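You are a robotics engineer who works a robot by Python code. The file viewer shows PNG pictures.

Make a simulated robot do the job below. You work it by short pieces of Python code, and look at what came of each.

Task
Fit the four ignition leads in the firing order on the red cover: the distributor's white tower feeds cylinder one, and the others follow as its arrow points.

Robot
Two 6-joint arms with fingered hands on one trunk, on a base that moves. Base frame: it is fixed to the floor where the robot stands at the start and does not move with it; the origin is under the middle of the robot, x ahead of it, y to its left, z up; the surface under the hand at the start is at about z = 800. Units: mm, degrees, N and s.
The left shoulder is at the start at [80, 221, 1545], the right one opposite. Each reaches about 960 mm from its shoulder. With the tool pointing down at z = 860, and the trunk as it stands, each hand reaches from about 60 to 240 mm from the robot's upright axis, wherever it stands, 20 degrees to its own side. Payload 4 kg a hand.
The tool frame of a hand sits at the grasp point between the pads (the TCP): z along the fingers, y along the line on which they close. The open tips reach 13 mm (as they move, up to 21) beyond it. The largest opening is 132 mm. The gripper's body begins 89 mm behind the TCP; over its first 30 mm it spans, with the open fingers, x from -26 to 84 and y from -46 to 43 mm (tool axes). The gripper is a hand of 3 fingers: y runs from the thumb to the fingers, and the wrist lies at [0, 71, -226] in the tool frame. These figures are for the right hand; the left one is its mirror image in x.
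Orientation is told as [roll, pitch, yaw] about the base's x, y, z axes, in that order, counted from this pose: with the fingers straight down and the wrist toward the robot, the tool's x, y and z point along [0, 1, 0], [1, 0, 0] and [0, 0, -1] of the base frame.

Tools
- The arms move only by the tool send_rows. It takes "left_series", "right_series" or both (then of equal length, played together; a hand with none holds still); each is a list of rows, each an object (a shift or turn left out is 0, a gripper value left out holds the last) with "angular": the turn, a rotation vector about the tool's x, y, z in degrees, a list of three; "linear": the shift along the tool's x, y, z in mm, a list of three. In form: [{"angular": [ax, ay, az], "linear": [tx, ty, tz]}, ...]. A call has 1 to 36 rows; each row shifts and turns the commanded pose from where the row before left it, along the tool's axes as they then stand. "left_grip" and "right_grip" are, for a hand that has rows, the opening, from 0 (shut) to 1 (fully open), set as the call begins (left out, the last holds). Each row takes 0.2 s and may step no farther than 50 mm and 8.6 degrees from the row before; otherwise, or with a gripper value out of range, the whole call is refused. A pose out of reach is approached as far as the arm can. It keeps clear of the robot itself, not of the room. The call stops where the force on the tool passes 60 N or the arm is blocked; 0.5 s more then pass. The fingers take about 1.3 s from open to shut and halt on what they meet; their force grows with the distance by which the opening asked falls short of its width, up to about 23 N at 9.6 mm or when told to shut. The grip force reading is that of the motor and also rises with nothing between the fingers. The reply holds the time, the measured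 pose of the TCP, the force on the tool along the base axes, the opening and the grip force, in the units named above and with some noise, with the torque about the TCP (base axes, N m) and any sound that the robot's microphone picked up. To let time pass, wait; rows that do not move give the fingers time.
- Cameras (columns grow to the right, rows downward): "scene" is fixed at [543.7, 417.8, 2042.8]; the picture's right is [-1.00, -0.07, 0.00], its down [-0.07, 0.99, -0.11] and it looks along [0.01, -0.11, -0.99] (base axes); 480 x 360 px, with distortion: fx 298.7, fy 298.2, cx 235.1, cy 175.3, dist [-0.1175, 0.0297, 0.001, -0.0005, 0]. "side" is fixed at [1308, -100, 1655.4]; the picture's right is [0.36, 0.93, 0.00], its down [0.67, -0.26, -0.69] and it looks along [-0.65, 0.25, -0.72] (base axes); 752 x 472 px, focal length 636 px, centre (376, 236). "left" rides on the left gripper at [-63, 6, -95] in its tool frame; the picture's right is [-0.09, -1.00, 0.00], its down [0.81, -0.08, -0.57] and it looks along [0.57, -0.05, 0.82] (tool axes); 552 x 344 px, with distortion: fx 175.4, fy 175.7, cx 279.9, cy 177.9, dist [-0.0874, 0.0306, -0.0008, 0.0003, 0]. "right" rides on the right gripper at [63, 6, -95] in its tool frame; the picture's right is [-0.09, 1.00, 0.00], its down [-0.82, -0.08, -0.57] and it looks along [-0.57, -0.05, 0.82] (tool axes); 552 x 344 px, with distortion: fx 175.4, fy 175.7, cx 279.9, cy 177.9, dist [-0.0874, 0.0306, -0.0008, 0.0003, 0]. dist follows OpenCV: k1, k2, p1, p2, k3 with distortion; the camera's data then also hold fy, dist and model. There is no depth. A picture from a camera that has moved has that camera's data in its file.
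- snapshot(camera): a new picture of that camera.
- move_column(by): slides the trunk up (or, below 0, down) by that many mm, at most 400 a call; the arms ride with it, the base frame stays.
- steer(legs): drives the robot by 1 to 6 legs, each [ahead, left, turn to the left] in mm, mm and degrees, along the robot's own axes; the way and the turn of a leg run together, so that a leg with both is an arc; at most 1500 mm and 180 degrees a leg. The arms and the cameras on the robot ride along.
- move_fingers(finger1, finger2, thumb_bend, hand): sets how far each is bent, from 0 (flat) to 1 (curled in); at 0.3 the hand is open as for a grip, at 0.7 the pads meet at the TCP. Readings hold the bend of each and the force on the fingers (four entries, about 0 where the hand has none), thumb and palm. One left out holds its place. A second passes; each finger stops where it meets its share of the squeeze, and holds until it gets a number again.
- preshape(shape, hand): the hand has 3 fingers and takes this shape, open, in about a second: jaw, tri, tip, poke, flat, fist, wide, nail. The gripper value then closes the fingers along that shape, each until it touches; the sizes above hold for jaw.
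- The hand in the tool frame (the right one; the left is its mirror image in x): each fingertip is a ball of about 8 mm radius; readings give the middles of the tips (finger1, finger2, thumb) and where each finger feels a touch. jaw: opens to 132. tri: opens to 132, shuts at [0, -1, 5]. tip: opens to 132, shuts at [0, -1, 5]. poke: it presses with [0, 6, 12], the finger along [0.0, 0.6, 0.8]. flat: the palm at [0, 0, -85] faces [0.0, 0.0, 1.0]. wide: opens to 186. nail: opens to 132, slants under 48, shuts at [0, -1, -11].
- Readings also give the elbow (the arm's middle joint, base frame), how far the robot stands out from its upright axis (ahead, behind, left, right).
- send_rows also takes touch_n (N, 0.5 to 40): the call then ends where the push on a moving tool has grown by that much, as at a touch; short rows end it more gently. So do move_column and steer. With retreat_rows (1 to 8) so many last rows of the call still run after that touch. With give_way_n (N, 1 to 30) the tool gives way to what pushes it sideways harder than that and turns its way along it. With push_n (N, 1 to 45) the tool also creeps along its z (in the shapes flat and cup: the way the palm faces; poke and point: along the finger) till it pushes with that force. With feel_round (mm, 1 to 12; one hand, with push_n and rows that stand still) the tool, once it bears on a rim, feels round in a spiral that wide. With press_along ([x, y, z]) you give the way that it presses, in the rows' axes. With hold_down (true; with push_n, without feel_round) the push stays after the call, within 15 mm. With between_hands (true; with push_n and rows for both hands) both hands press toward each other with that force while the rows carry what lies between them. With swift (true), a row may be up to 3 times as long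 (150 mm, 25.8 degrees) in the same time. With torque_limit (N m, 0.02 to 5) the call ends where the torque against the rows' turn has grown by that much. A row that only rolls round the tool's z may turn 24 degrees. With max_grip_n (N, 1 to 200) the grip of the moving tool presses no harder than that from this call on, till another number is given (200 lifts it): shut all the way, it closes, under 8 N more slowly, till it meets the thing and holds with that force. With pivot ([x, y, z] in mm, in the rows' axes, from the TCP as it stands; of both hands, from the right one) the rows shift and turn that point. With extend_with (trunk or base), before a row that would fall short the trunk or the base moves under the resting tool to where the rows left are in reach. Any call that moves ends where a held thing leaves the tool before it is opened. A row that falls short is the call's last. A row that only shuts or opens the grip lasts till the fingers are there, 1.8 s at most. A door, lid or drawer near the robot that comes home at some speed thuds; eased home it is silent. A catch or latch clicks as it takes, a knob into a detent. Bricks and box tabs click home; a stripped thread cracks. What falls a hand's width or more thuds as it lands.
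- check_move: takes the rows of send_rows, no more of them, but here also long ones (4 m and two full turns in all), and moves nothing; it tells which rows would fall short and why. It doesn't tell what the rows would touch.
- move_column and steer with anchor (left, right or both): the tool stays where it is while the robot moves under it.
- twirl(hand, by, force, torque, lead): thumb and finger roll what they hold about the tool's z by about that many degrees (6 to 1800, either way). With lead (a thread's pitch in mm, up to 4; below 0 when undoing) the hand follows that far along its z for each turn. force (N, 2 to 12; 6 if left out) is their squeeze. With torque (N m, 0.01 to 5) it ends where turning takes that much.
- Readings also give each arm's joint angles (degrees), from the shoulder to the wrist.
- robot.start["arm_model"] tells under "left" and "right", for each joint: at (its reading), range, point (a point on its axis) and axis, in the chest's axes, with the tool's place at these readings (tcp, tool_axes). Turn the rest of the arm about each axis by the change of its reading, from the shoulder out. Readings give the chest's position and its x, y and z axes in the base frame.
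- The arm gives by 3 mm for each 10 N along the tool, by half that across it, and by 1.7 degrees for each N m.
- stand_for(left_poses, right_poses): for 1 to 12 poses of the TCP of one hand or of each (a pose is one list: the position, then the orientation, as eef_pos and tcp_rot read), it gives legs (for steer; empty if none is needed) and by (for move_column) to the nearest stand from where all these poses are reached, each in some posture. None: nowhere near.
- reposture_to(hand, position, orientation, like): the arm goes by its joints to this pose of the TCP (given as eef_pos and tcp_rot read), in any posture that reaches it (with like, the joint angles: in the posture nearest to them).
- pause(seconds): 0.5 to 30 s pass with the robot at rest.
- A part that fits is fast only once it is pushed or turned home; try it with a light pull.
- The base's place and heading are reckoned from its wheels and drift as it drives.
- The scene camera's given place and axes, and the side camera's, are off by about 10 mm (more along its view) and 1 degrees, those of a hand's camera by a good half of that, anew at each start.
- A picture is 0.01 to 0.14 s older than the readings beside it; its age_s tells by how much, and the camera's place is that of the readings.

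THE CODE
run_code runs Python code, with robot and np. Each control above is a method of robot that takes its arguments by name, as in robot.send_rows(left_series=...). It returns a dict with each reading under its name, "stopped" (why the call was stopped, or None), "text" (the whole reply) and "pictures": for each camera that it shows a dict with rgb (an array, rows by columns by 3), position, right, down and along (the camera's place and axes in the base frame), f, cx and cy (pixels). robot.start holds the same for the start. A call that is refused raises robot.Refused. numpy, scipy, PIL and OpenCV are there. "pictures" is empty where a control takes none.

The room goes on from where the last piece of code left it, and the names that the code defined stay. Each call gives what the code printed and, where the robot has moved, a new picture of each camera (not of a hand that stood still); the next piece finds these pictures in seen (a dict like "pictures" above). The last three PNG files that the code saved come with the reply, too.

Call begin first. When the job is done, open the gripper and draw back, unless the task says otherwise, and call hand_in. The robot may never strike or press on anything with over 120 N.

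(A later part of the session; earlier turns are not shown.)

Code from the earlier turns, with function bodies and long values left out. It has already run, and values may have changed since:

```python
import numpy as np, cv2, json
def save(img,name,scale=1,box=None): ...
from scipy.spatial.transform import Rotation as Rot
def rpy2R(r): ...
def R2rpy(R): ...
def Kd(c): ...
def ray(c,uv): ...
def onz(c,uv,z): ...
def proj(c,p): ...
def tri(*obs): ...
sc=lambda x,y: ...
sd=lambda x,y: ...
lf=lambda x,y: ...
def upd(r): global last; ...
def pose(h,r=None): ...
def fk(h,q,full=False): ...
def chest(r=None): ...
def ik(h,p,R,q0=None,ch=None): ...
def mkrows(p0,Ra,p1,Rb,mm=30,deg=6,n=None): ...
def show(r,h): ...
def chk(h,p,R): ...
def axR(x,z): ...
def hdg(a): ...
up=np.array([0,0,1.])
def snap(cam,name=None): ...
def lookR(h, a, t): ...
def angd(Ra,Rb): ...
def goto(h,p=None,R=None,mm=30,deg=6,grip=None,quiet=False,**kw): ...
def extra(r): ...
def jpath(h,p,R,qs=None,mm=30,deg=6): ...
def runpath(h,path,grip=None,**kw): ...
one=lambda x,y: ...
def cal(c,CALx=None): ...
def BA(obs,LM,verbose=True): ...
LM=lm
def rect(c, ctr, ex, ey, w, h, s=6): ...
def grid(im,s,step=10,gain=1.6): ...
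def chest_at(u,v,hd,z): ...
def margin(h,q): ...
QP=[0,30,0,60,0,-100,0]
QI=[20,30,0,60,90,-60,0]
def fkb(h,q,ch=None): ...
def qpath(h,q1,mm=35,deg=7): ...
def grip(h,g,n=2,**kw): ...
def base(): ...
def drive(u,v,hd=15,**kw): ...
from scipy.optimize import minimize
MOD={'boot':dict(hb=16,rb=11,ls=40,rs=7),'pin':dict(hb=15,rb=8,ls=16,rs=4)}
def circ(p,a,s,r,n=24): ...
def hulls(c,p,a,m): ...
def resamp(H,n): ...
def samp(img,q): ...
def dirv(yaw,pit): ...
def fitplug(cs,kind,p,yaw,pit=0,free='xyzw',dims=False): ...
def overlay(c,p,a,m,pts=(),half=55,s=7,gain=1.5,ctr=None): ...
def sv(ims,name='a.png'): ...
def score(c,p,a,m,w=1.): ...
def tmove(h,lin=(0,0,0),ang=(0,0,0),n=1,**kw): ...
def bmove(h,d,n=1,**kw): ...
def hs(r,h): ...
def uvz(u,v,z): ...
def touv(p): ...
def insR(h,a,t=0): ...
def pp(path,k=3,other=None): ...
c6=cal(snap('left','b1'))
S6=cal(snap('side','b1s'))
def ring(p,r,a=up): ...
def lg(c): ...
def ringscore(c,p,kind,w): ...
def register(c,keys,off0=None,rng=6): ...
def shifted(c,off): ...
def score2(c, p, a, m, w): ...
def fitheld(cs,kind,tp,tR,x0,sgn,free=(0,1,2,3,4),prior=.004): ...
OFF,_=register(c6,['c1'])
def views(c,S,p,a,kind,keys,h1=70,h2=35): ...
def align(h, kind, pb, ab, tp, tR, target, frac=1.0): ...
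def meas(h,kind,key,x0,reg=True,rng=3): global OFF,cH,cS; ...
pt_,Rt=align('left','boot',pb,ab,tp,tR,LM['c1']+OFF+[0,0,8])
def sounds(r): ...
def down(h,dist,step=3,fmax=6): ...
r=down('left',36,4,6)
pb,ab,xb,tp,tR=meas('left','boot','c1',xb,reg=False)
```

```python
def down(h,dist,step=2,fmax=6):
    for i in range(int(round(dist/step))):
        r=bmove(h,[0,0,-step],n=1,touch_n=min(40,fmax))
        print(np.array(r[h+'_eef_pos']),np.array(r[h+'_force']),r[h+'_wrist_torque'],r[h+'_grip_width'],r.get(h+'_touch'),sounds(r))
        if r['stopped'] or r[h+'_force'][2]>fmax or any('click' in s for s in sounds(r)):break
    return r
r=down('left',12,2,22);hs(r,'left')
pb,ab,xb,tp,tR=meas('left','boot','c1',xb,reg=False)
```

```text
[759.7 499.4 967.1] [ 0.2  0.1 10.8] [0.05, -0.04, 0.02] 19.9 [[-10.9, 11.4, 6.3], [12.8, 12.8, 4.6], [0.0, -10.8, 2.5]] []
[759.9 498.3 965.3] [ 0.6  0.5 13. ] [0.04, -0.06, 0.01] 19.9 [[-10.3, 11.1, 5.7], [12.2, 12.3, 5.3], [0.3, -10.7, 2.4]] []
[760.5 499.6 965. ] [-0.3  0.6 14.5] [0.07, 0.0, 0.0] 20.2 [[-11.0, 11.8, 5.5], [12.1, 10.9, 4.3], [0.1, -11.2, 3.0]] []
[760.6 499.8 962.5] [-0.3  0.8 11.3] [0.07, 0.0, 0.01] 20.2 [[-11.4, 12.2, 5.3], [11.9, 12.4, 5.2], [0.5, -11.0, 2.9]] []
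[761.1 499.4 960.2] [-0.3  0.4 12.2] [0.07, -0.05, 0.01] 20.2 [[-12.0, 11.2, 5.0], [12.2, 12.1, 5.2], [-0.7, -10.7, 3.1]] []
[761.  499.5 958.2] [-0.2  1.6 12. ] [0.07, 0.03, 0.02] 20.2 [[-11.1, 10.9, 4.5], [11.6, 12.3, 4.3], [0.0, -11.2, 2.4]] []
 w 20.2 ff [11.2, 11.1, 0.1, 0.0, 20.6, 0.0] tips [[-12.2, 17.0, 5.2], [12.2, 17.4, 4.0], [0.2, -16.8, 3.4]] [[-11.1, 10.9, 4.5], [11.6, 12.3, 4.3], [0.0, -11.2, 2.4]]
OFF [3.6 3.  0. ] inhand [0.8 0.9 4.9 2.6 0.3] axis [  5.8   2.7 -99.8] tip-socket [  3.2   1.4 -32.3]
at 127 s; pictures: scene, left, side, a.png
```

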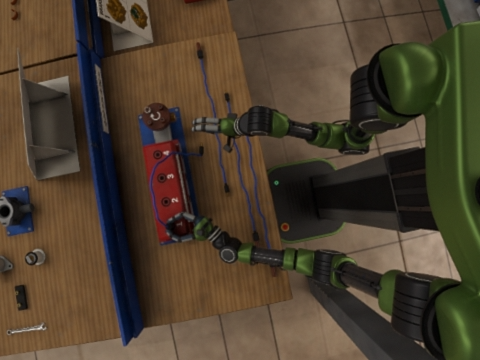

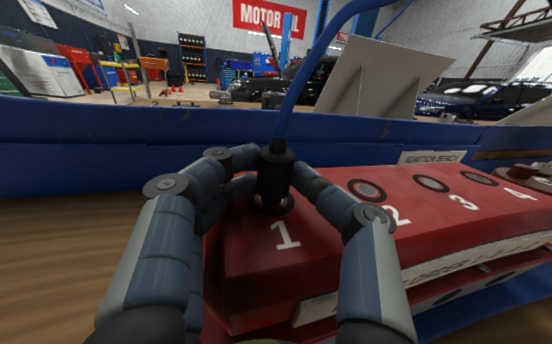

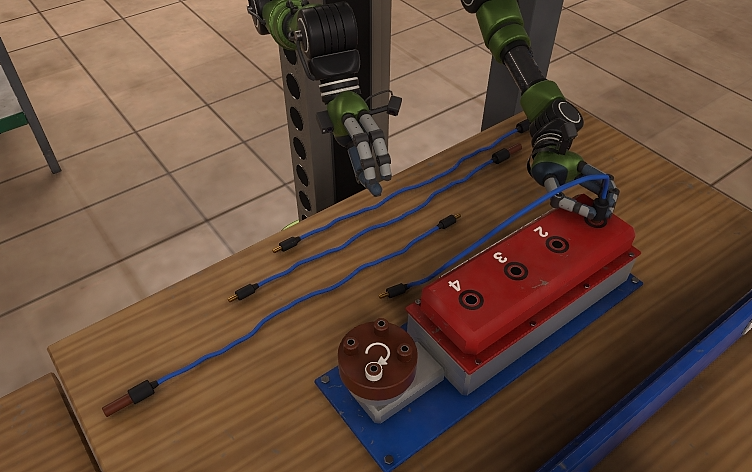

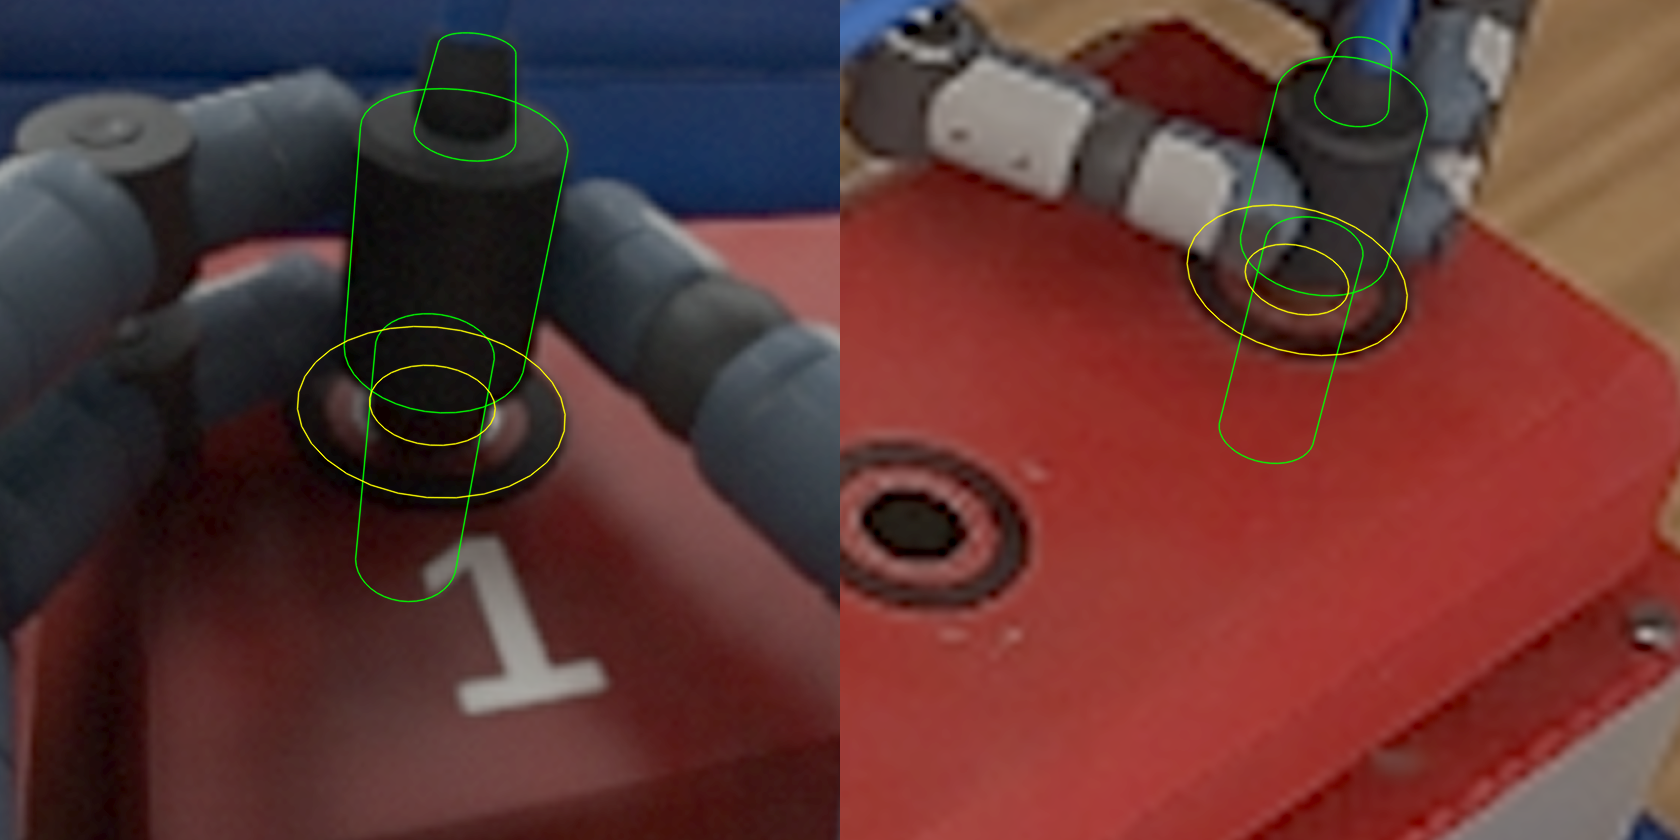

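```python
r=bmove('left',[0,0,3]);show(r,'left')
r=grip('left',.25,4);show(r,'left')
r=bmove('left',[0,0,9],n=2);show(r,'left')
r=grip('left',0,5,max_grip_n=8);r=grip('left',0,3,max_grip_n=200);show(r,'left');hs(r,'left')
r=down('left',16,2,25);hs(r,'left')
def look(h,key,half=60):
    global cH,cS
    cH=cal(snap(h));cS=cal(snap('side'));p=LM[key]+[0,0,15]
    sv([overlay(cH,p,up,None,half=70,s=6,ctr=proj(cH,p+OFF)),overlay(cS,p,up,None,half=42,s=10,ctr=proj(cS,p))])
look('left','c1')
```

```text
left pos [761.1 499.8 958.3] rot [-92.7   1.1  89.7] F [1.  1.1 6.6] w 20.2 ff 23.2 q [-16.9   6.8   0.   67.9 112.8 -41.5 -28. ] stop None
left pos [761.2 499.7 958.5] rot [-92.7   1.1  89.7] F [0.5 0.4 0.7] w 32.8 ff 0.0 q [-17.    6.6   0.   68.2 112.6 -41.4 -27.8] stop None
left pos [760.  500.5 963.2] rot [-92.6   1.2  89.8] F [-0.6  0.7  0.5] w 32.8 ff 0.0 q [-16.9   6.1   0.   69.8 111.4 -41.  -26.2] stop None
left pos [760.5 500.6 963.2] rot [-92.6   1.1  90. ] F [1.  0.5 1.4] w 19.7 ff 22.7 q [-16.9   6.1   0.   69.8 111.4 -40.8 -26.3] stop None
 w 19.7 ff [10.2, 11.3, 0.0, 0.1, 21.5, 0.0] tips [[-12.8, 16.2, 4.2], [11.3, 15.9, 5.0], [0.0, -18.2, 3.0]] [[-10.9, 10.4, 4.2], [12.7, 11.4, 4.5], [0.4, -12.2, 1.9]]
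[760.3 500.6 963. ] [2.3 1.2 3.1] [0.01, 0.02, 0.09] 19.7 [[-10.7, 10.7, 4.8], [11.9, 10.4, 4.8], [-0.1, -11.7, 2.0]] []
[760.6 500.5 963.2] [0.9 0.3 8.1] [0.03, 0.04, 0.07] 19.8 [[-10.4, 10.9, 4.7], [12.0, 10.8, 5.0], [-0.1, -11.0, 1.9]] []
[760.6 500.3 963. ] [ 1.5  0.8 10.3] [0.04, -0.05, 0.05] 19.8 [[-11.0, 10.5, 5.2], [12.7, 11.0, 4.8], [-0.1, -11.8, 1.6]] []
[760.1 499.6 961.5] [ 1.8  1.5 12.5] [0.05, -0.02, 0.06] 20.1 [[-12.0, 10.8, 4.7], [12.8, 12.8, 4.9], [0.3, -10.4, 2.2]] []
[759.9 499.6 959.8] [ 0.2  0.7 12.4] [0.03, -0.02, 0.0] 20.2 [[-11.4, 10.9, 5.4], [11.6, 12.5, 5.7], [0.2, -11.1, 2.5]] []
[760.9 499.6 959.1] [-1.   2.3 12.3] [0.11, 0.07, 0.01] 20.2 [[-11.2, 10.6, 4.4], [11.7, 11.7, 6.2], [0.1, -10.4, 2.1]] []
[759.8 500.5 957.4] [-1.7  0.8 13.7] [0.13, 0.1, -0.06] 20.2 [[-11.6, 10.8, 5.6], [11.2, 12.6, 6.3], [-0.2, -10.5, 1.2]] []
[759.9 500.4 957. ] [ 0.6  2.1 15.1] [0.15, 0.25, -0.05] 20.2 [[-11.2, 10.8, 5.8], [11.9, 11.8, 6.3], [0.4, -10.5, 1.9]] ['heard: snap']
 w 20.2 ff [10.3, 15.9, 0.0, 0.1, 21.7, 0.0] tips [[-12.8, 16.2, 4.2], [11.8, 17.6, 6.0], [0.5, -17.1, 3.6]] [[-11.2, 10.8, 5.8], [11.9, 11.8, 6.3], [0.4, -10.5, 1.9]]
at 138 s; pictures: scene, side, a.png
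```

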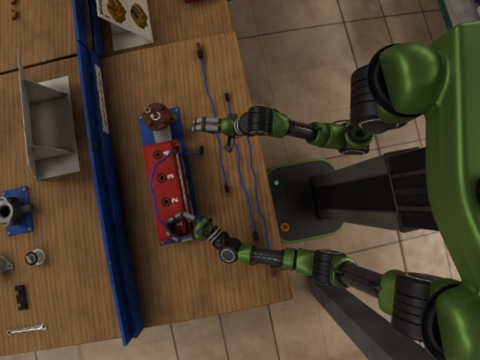

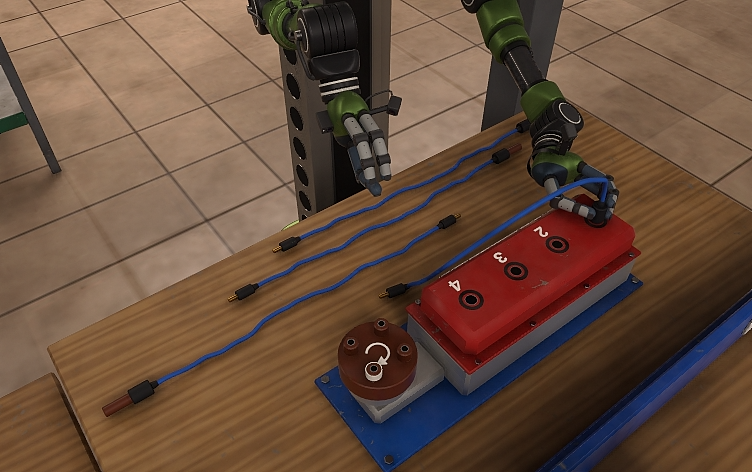

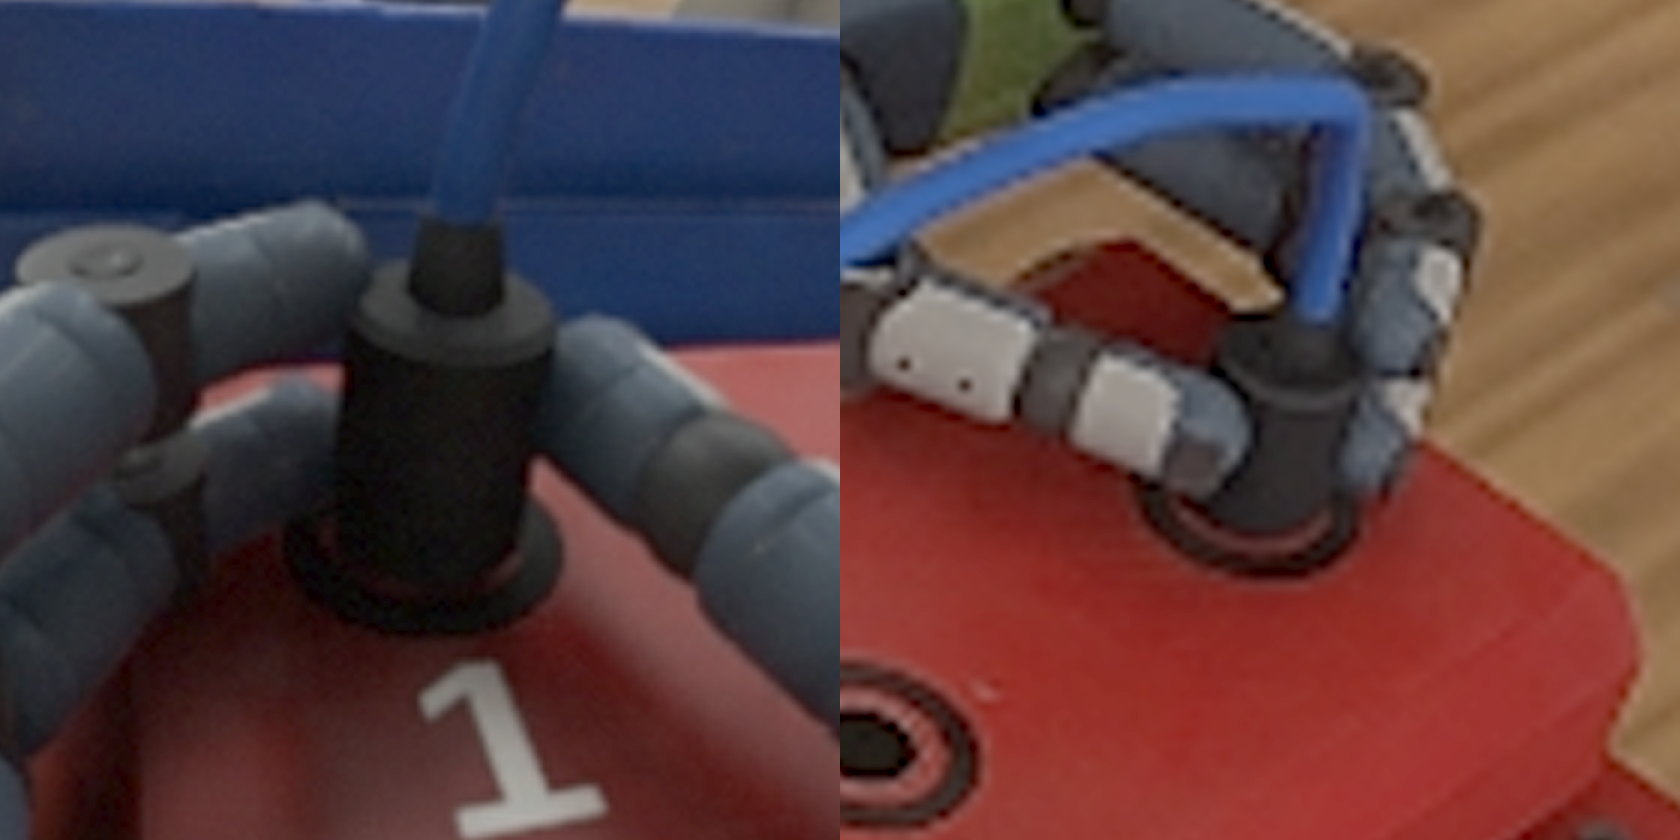

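```python
def relax(h,tol=1.5,n=6):
    for i in range(n):
        r=upd(robot.pause(seconds=.5));F=np.array(r[h+'_force'])
        if np.linalg.norm(F)<tol:break
        r=bmove(h,np.clip(F*np.array([.25,.25,.45]),-4,4))
    return r
r=relax('left');show(r,'left')
r=grip('left',.25,4);show(r,'left')
p0=pose('left')[0];r=bmove('left',[0,0,962.5-p0[2]],n=2);show(r,'left')
r=grip('left',0,5,max_grip_n=8);r=grip('left',0,3,max_grip_n=200);show(r,'left');hs(r,'left')
def down(h,dist,step=2,fmax=6,stopsnap=False):
    for i in range(int(round(dist/step))):
        r=bmove(h,[0,0,-step],n=1,touch_n=min(40,fmax))
        print(np.array(r[h+'_eef_pos']),np.array(r[h+'_force']),r[h+'_wrist_torque'],r[h+'_grip_width'],r[h+'_finger forces'],sounds(r))
        if r['stopped'] or r[h+'_force'][2]>fmax or (stopsnap and any('snap' in s for s in sounds(r))):break
    return r
r=down('left',14,2,19)
r=relax('left');show(r,'left')
def pull(h,f=5):
    for i in range(6):
        r=bmove(h,[0,0,1]);r=upd(robot.pause(seconds=.5))
        print('pull',np.array(r[h+'_eef_pos']),np.array(r[h+'_force']),sounds(r))
        if r[h+'_force'][2]<-f:break
    return r
pull('left');r=relax('left');show(r,'left')
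r=grip('left',.3,4)
look('left','c1')
```

```text
left pos [760.5 500.5 956.9] rot [-92.7   1.   89.7] F [1.1 0.7 0.1] w 20.1 ff 22.9 q [-16.9   6.6   0.   68.1 112.5 -41.5 -27.8] stop None
left pos [760.3 500.1 956.4] rot [-92.6   1.1  89.6] F [ 0.2 -0.5 -0.4] w 32.3 ff 0.1 q [-16.9   6.6   0.   68.  112.8 -41.5 -28.1] stop None
left pos [759.3 500.8 962.2] rot [-92.6   1.1  89.6] F [0.1 0.4 0.4] w 32.3 ff 0.1 q [-16.8   6.2   0.   69.6 111.5 -41.1 -26.4] stop None
left pos [760.1 500.1 962.5] rot [-92.6   0.9  89.7] F [ 1.5 -0.8  1.7] w 17.3 ff 23.2 q [-16.9   6.2   0.   69.6 111.5 -40.9 -26.4] stop None
 w 17.3 ff [7.2, 10.9, 0.1, 0.0, 20.4, 0.0] tips [[-11.2, 10.0, 4.5], [12.1, 17.4, 5.6], [-0.7, -17.0, 2.3]] [[-9.1, 5.9, 3.7], [12.6, 12.1, 6.0], [-0.2, -11.3, 2.4]]
[760.2 500.  962.4] [0.8 1.  4.1] [0.04, 0.03, 0.03] 17.3 [8.0, 11.3, 0.1, 0.1, 20.3, 0.1] []
[760.6 499.9 962.2] [-0.9  0.8  8.4] [0.07, 0.03, 0.05] 17.3 [8.6, 11.7, 0.0, 0.0, 20.5, 0.1] []
[761.2 499.9 962.5] [ 0.7  0.6 10.9] [0.09, -0.01, 0.04] 17.3 [9.4, 12.1, 0.0, 0.0, 20.6, 0.0] []
[761.7 499.1 961.7] [ 0.6  0.9 12.6] [0.08, -0.01, 0.01] 17.4 [9.9, 12.3, 0.0, 0.0, 20.7, 0.0] []
[761.8 499.6 960.6] [ 0.1  1.1 16.3] [0.03, -0.07, 0.02] 17.4 [7.3, 12.5, 0.1, 0.0, 20.4, 0.1] []
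[761.8 499.6 960.3] [-0.2  1.  18.3] [0.02, -0.06, 0.04] 17.4 [6.6, 12.4, 0.1, 0.0, 20.6, 0.0] []
[760.9 499.4 961. ] [-1.   1.  21.8] [0.05, -0.06, 0.03] 17.4 [6.8, 12.4, 0.2, 0.0, 20.7, 0.1] []
left pos [761.7 500.7 961.7] rot [-92.5   1.1  89.7] F [ 0.3 -1.3  1.4] w 17.4 ff 22.9 q [-17.    6.5   0.   68.9 112.  -41.1 -27. ] stop None
pull [761.4 500.8 961.9] [ 2.9 -2.1  0.6] ['left_mean force: [2.68, -2.34, 0.24]', 'right_mean force: [0.15, -0.02, 0.27]']
pull [760.6 499.3 962.7] [-0.2  0.4 -6. ] ['left_mean force: [0.28, -0.64, -5.68]', 'right_mean force: [-0.03, -0.1, -0.16]']
left pos [761.7 498.  962.6] rot [-92.8   1.   89.8] F [0.6 1.6 0. ] w 17.4 ff 23.4 q [-17.2   6.5   0.   69.2 112.  -40.7 -27. ] stop None
at 170 s; pictures: scene, left, side, a.png
```

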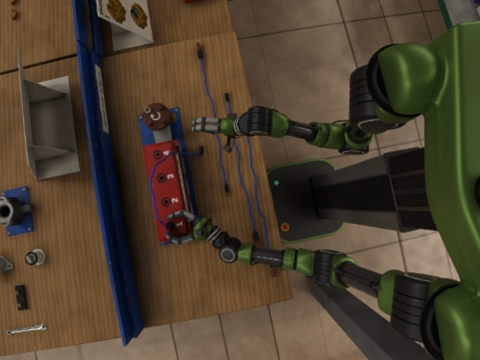

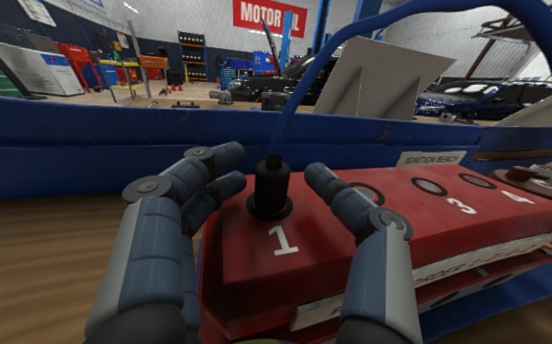

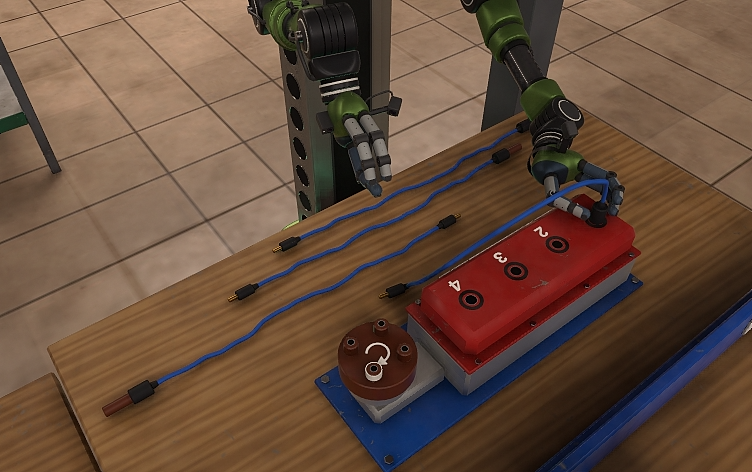

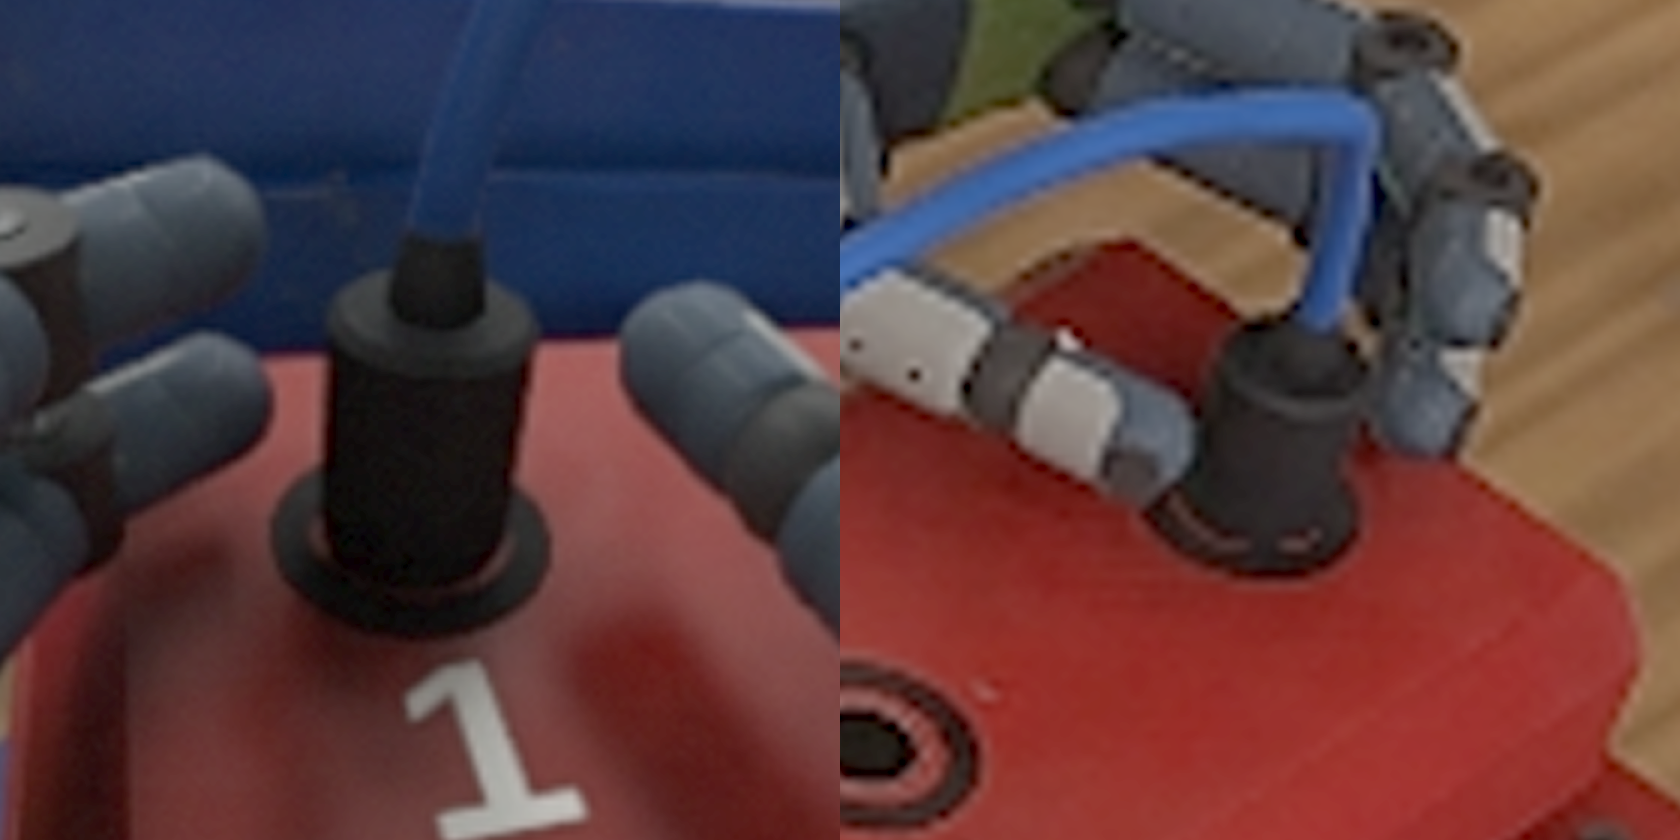

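```python
r=tmove('left',(-4,0,-40),n=4);show(r,'left')
r=tmove('left',(-40,0,-70),n=4);show(r,'left')
r=upd(robot.move_column(by=140));print(r['chest position'])
path=qpath('left',[5,-20,0,135,0,-80,0]);pp(path)
assert min(a[2] for a,_ in path)>1020
r=runpath('left',path)
Sn=cal(snap('side'));Cn=cal(snap('scene'))
p=onz(Sn,(397,290),808.5);print(p,touv(p))
pA,ywA,_,m,s=fitplug([Sn],'pin',p,-85,free='xyw');print(pA,touv(pA),ywA,s)
sv([overlay(Sn,pA,dirv(ywA,0),m,half=30,s=12)])
for v in[120,180,240]:
    for z in[1440,1500,1550]:
        ch=chest_at(200,v,15,z);o=[]
        for p,R,q0 in[(pA+[0,0,5],rpy2R([0,0,ywA+90]),QP),(LM['t1']+[0,0,15],insR('right',35),QI),(LM['t1']+[0,0,80],insR('right',35),QI)]:
            q,e=ik('right',p,R,q0,ch);o.append(f'{margin("right",q):.0f}/{e:.0f}')
        print(v,z,o,q)
```

```text
left pos [721.5 499.  963.2] rot [-92.6   1.1  89.7] F [ 0.4 -1.7 -0.2] w 40.7 ff 0.1 q [-17.4  -0.1   0.   77.  110.7 -40.2 -25.1] stop None
left pos [648.6 500.8 999.6] rot [-92.6   1.1  89.7] F [-0.4 -0.4  0.5] w 40.7 ff 0.1 q [-17.8 -12.6   0.   95.7 103.5 -38.  -15.7] stop None
[112.4, 356.1, 1579.6]
  uvz [ 756.3  316.1 1138.1] x [  4.5  -1.9 -99.9] z [99.9 -0.4  4.5] 
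  uvz [ 744.5  319.1 1172.1] x [ 14.7  28.9 -94.6] z [ 98.5 -12.6  11.5] 
  uvz [ 737.4  342.3 1180.2] x [ 16.1  59.1 -79. ] z [ 98.1 -18.6   6. ] 
  uvz [ 735.9  394.4 1177.2] x [  7.   83.1 -55.2] z [ 98.9 -12.8  -6.7] 
  uvz [ 731.   471.4 1180. ] x [-10.3  95.5 -27.9] z [ 98.1   5.1 -18.8] 
  uvz [ 711.4  563.7 1198.5] x [-32.4  94.6  -0.7] z [ 91.5  31.2 -25.5] 
  uvz [ 710.5  566.4 1199.3] x [-33.   94.4   0.1] z [ 91.2  32.  -25.6] 
left pos [ 538.9  731.8 1202.7] rot [ -0.1 -75.3  19.5] F [-0.1  0.5  1. ] w 40.6 ff 0.1 q [  4.5 -20.7   0.  136.1  -0.4 -80.1   0.6] stop None
[684.7 192.  808.5] [711.1   8.3 808.5]
[684.8 189.8 808.5] [710.5   6.1 808.5] -84.71145895038049 0.6093862336688567
120 1440 ['0/34', '28/0', '28/0'] [ 27.2  12.2   0.   73.7  90.1 -87.2  -3.9]
120 1500 ['4/0', '18/0', '28/0'] [ 27.2  15.3   0.   59.   90.6 -87.3 -15.5]
120 1550 ['5/0', '-2/22', '27/0'] [ 27.2  21.2   0.   40.7  91.2 -87.5 -28. ]
180 1440 ['0/44', '22/0', '22/0'] [ 33.5  17.6   0.   66.2  89.5 -93.5  -6. ]
180 1500 ['2/0', '-2/7', '22/0'] [ 33.5  21.7   0.   49.6  88.7 -93.3 -18.7]
180 1550 ['14/0', '-2/37', '7/0'] [ 33.5  32.4   0.   21.   87.8 -92.8 -36.5]
240 1440 ['0/47', '16/0', '16/0'] [ 39.   24.5   0.   55.7  88.3 -98.9  -9.7]
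240 1500 ['1/0', '-2/26', '17/0'] [ 39.   31.3   0.   33.4  86.  -98.1 -25.3]
240 1550 ['14/0', '-2/55', '-2/18'] [ 38.9  38.7   0.   12.1  84.1 -94.8 -38.8]
at 179 s; pictures: scene, right, left, side, a.png
```

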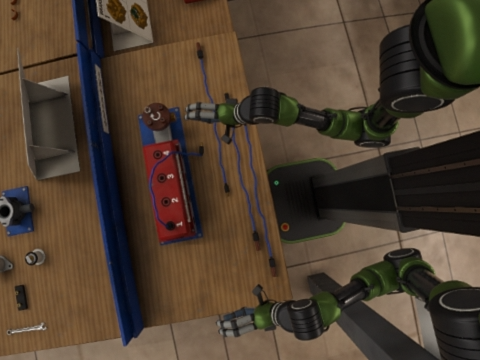

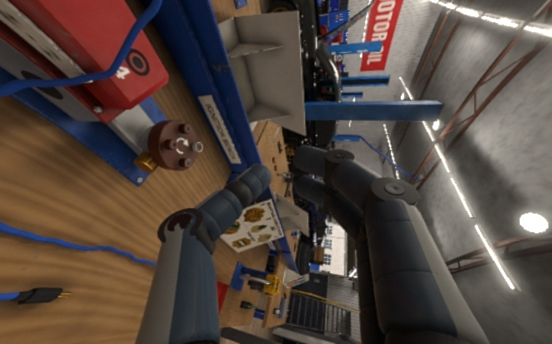

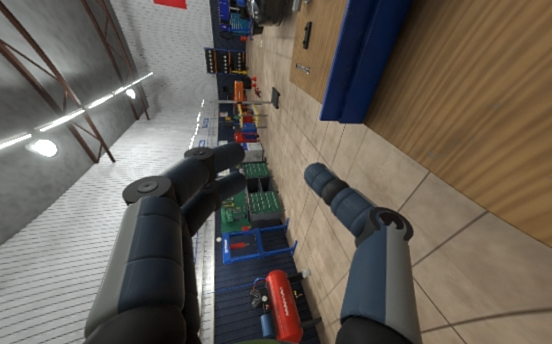

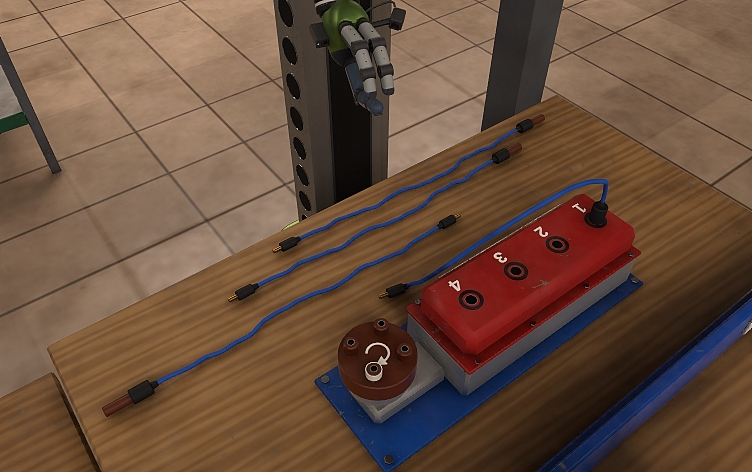

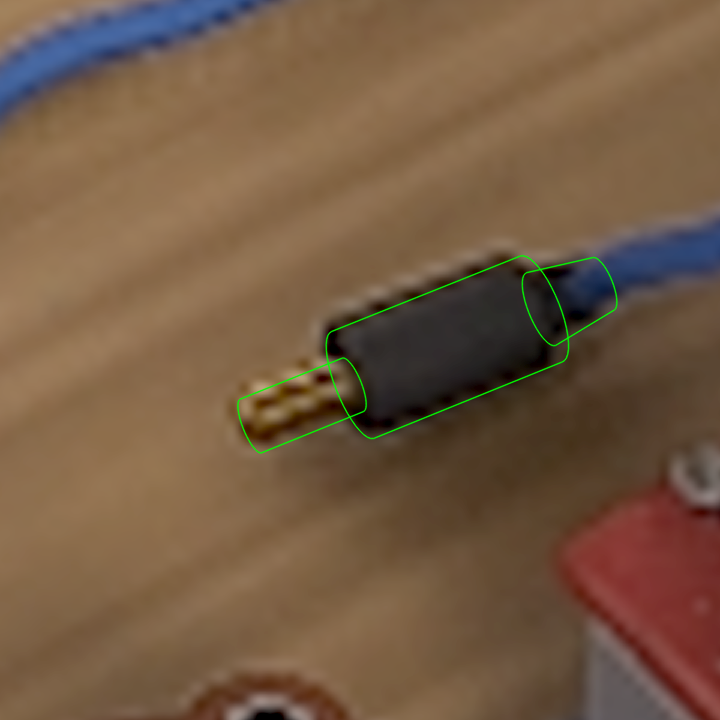

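```python
r=drive(200,175)
path,q,e=jpath('right',uvz(700,-5,890),[0,-8,ywA+90],qs=[0,25,0,50,0,-100,0]);print(q,e);pp(path)
assert e<1 and max(touv(a)[0] for a,_ in path)<745
r=runpath('right',path,grip=.3);robot.pause(seconds=.5)
d1=cal(snap('right'))
p,yw,pt,m,s=fitplug([d1],'pin',pA+OFF,ywA,free='xyw');print(p,yw,s)
sv([overlay(d1,p,dirv(yw,0),m)])
```

```text
base [150.7 225.   14. ] uv 204 178 None []
[  -5.1   15.8    0.    62.     7.8 -109.    14.4] 7.264900910371821e-13
  uvz [ 695.8 -162.4 1197.6] x [  1.4 100.    0.1] z [ 96.5  -1.3 -26. ] 
  uvz [ 721.9 -141.2 1117.4] x [-1.3 99.9  4.1] z [ 89.6   3.  -44.4] 
  uvz [ 738.  -111.2 1037.1] x [-3.2 99.7  6.7] z [ 77.    6.8 -63.4] 
  uvz [738.4 -70.1 959.3] x [-4.8 99.6  6.9] z [ 56.1   8.4 -82.4] 
  uvz [718.3 -26.8 905.8] x [-7.1 99.7  3.4] z [ 29.4   5.3 -95.4] 
  uvz [700.  -5. 890.] x [-9.2 99.6  0. ] z [ 13.9   1.3 -99. ] 
right pos [678.3 174.2 891.1] rot [-0.1 -8.   5. ] F [-0.3 -0.4  0.2] w 38.5 ff 0.1 q [  -4.9   14.4    0.    64.6    7.7 -110.    14.7] stop None
[685.8 194.7 808.5] -99.9285613636844 0.4070166072437721
at 185 s; pictures: scene, right, left, side, a.png
```

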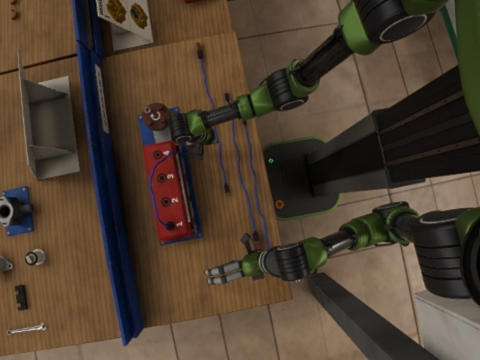

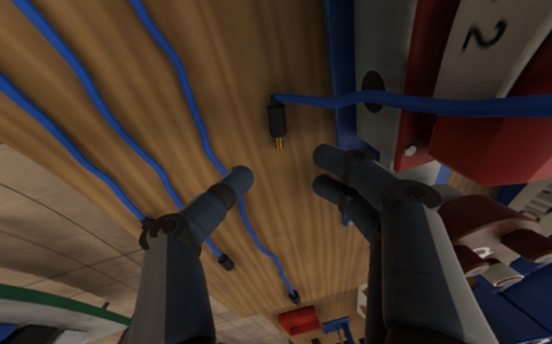

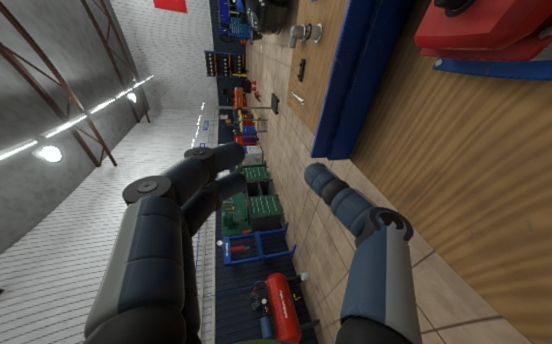

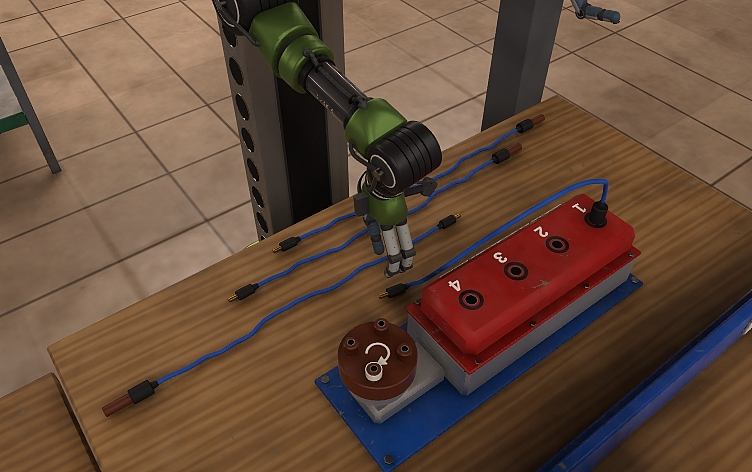

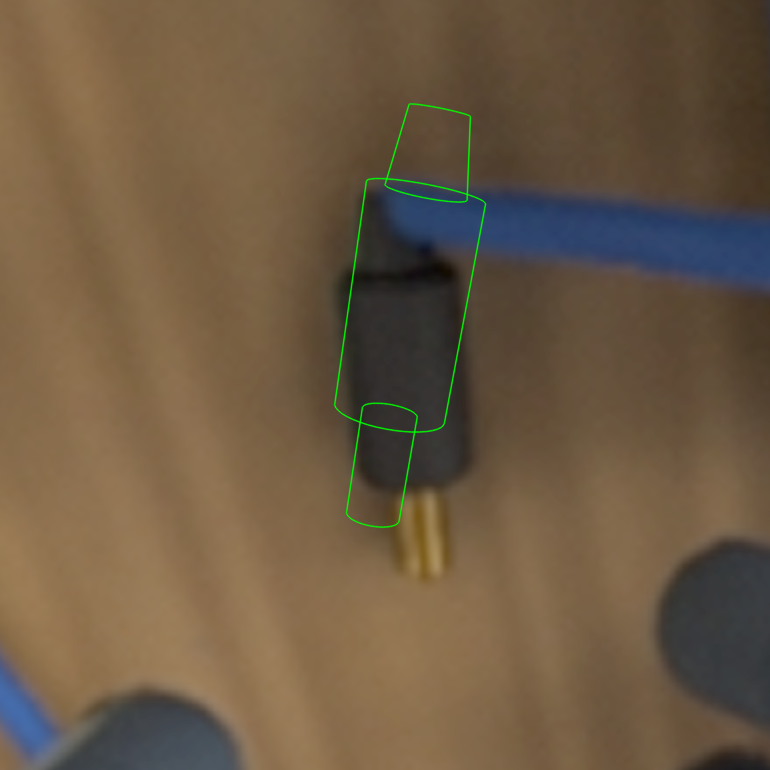

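```python
p0=onz(d1,(278,121),808.5);print(p0)
MOD['pin']=dict(hb=14,rb=8,ls=16,rs=4)
p,yw,pt,m,s=fitplug([d1],'pin',p0,-78,free='xyw');print(p,yw,s)
p_,yw_,pt_,m_,s=fitplug([d1],'pin',p,yw,free='xyw',dims=True);print(p_,yw_,m_,s)
sv([overlay(d1,p,dirv(yw,0),m),overlay(d1,p_,dirv(yw_,0),m_)])
def bluepts(c,box=None):
    im=c['rgb'].astype(float);m=(im[...,2]>im[...,0]*1.5+12)&(im[...,2]>60)
    return m
def epi(cA,uv,cB,zs=np.arange(800,1120,2.)):
    pts=np.array([onz(cA,uv,z) for z in zs]);q=proj(cB,pts);im=cB['rgb'].astype('f4');col=samp(im,q)
    b=(col[:,2]-col[:,0]);idx=[i for i in range(1,len(b)-1) if b[i]>8 and b[i]>=b[i-1] and b[i]>b[i+1]]
    return [(touv(pts[i]).round(0).tolist(),int(b[i])) for i in idx]
for uv in[(412,283),(425,277),(440,268),(460,256),(480,243),(520,217),(560,194),(590,182)]:print(uv,epi(Sn,uv,Cn))
```

```text
[687.1 184.3 808.5]
[685.8 185.6 808.5] -83.4780496186637 0.4299447240643779
[685.6 184.8 808.5] -84.67649947706312 {'hb': np.float64(13.140282356222313), 'rb': np.float64(8.282828262199075), 'ls': np.float64(17.594377496890715), 'rs': np.float64(2.84455362715894)} 0.48971306351288124
(412, 283) [([734.0, 21.0, 840.0], 14), ([738.0, 17.0, 846.0], 12), ([772.0, -14.0, 902.0], 31), ([797.0, -36.0, 942.0], 11)]
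(425, 277) [([761.0, 22.0, 880.0], 21), ([771.0, 13.0, 896.0], 27), ([876.0, -87.0, 1066.0], 30)]
(440, 268) [([771.0, 43.0, 896.0], 19), ([793.0, 21.0, 932.0], 9), ([875.0, -62.0, 1064.0], 69)]
(460, 256) [([771.0, 85.0, 896.0], 18), ([874.0, -30.0, 1064.0], 60)]
(480, 243) [([768.0, 132.0, 894.0], 19), ([878.0, -1.0, 1072.0], 34)]
(520, 217) [([768.0, 222.0, 900.0], 21)]
(560, 194) [([767.0, 323.0, 896.0], 26), ([879.0, 143.0, 1076.0], 24)]
(590, 182) [([804.0, 342.0, 940.0], 15)]
at 185 s; pictures: a.png
```

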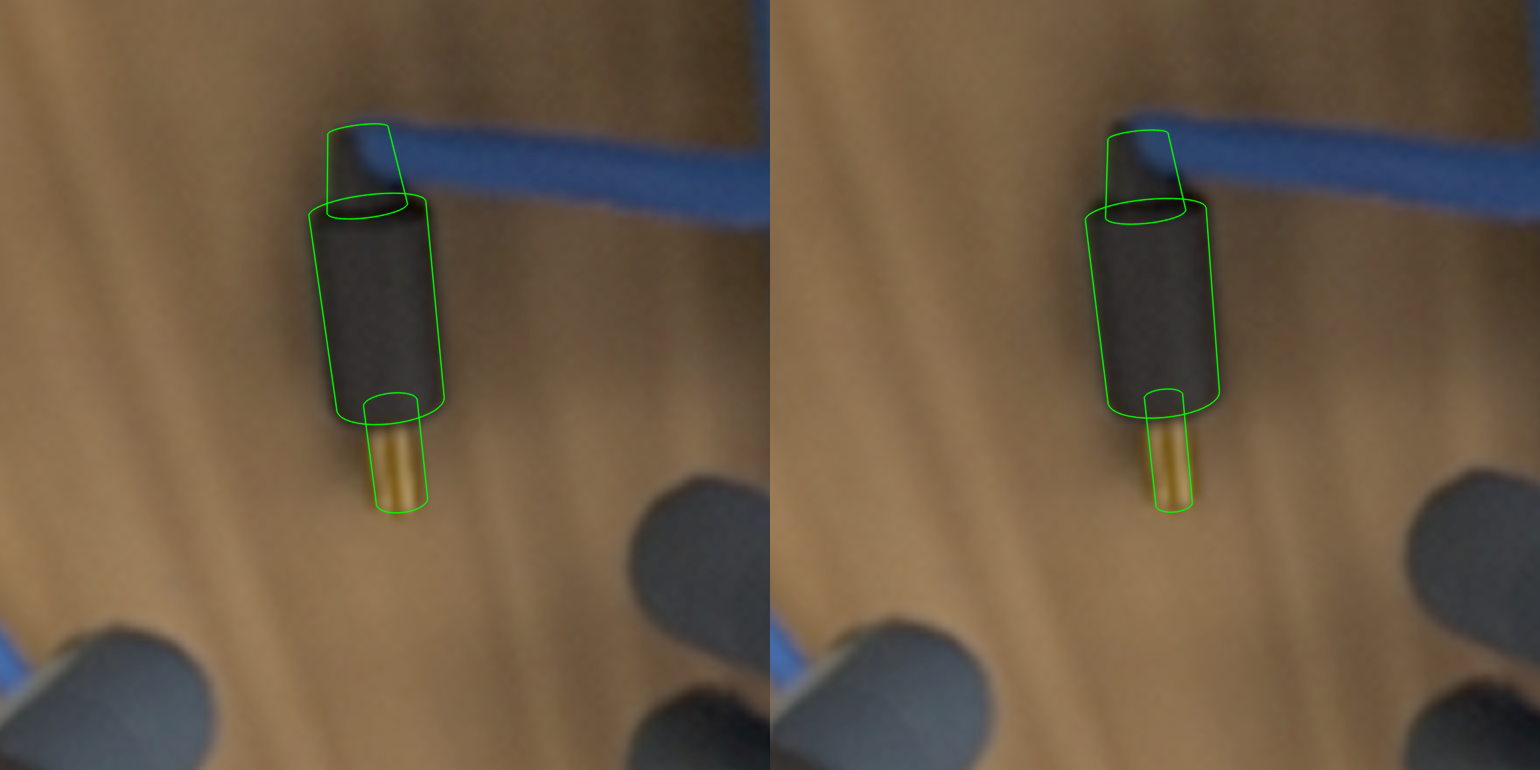

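```python
MOD['pin']=dict(hb=13.7,rb=8.2,ls=16,rs=3.9)
r=upd(robot.move_column(by=-30))
r=goto('right',[p[0],p[1],838],[0,0,yw+90],mm=8,deg=2,grip=.27);robot.pause(seconds=.5)
d2=cal(snap('right'))
p2,yw2,pt,m,s=fitplug([d2],'pin',p,yw,free='xyw');print(p2,yw2,s)
p3,yw3,pt3,m,s=fitplug([d1,d2],'pin',p2,yw2,free='xyzwp');print(p3,yw3,pt3,s)
sv([overlay(d2,p2,dirv(yw2,0),m),overlay(d2,p3,dirv(yw3,pt3),m)])
```

```text
right pos [686.2 184.2 836.5] rot [ 0.1 -0.2  6.5] F [-0.4 -0.8 -0.2] w 34.6 ff 0.1 q [  -5.    26.3    0.    40.6    8.4 -105.8   12. ] stop None
[686.5 188.3 808.5] -83.30223434208527 0.4716686788613816
[686.6 183.  801.4] -82.9220935093908 0.8313293162864133 0.4423176613313845
at 188 s; pictures: scene, right, left, side, a.png
```

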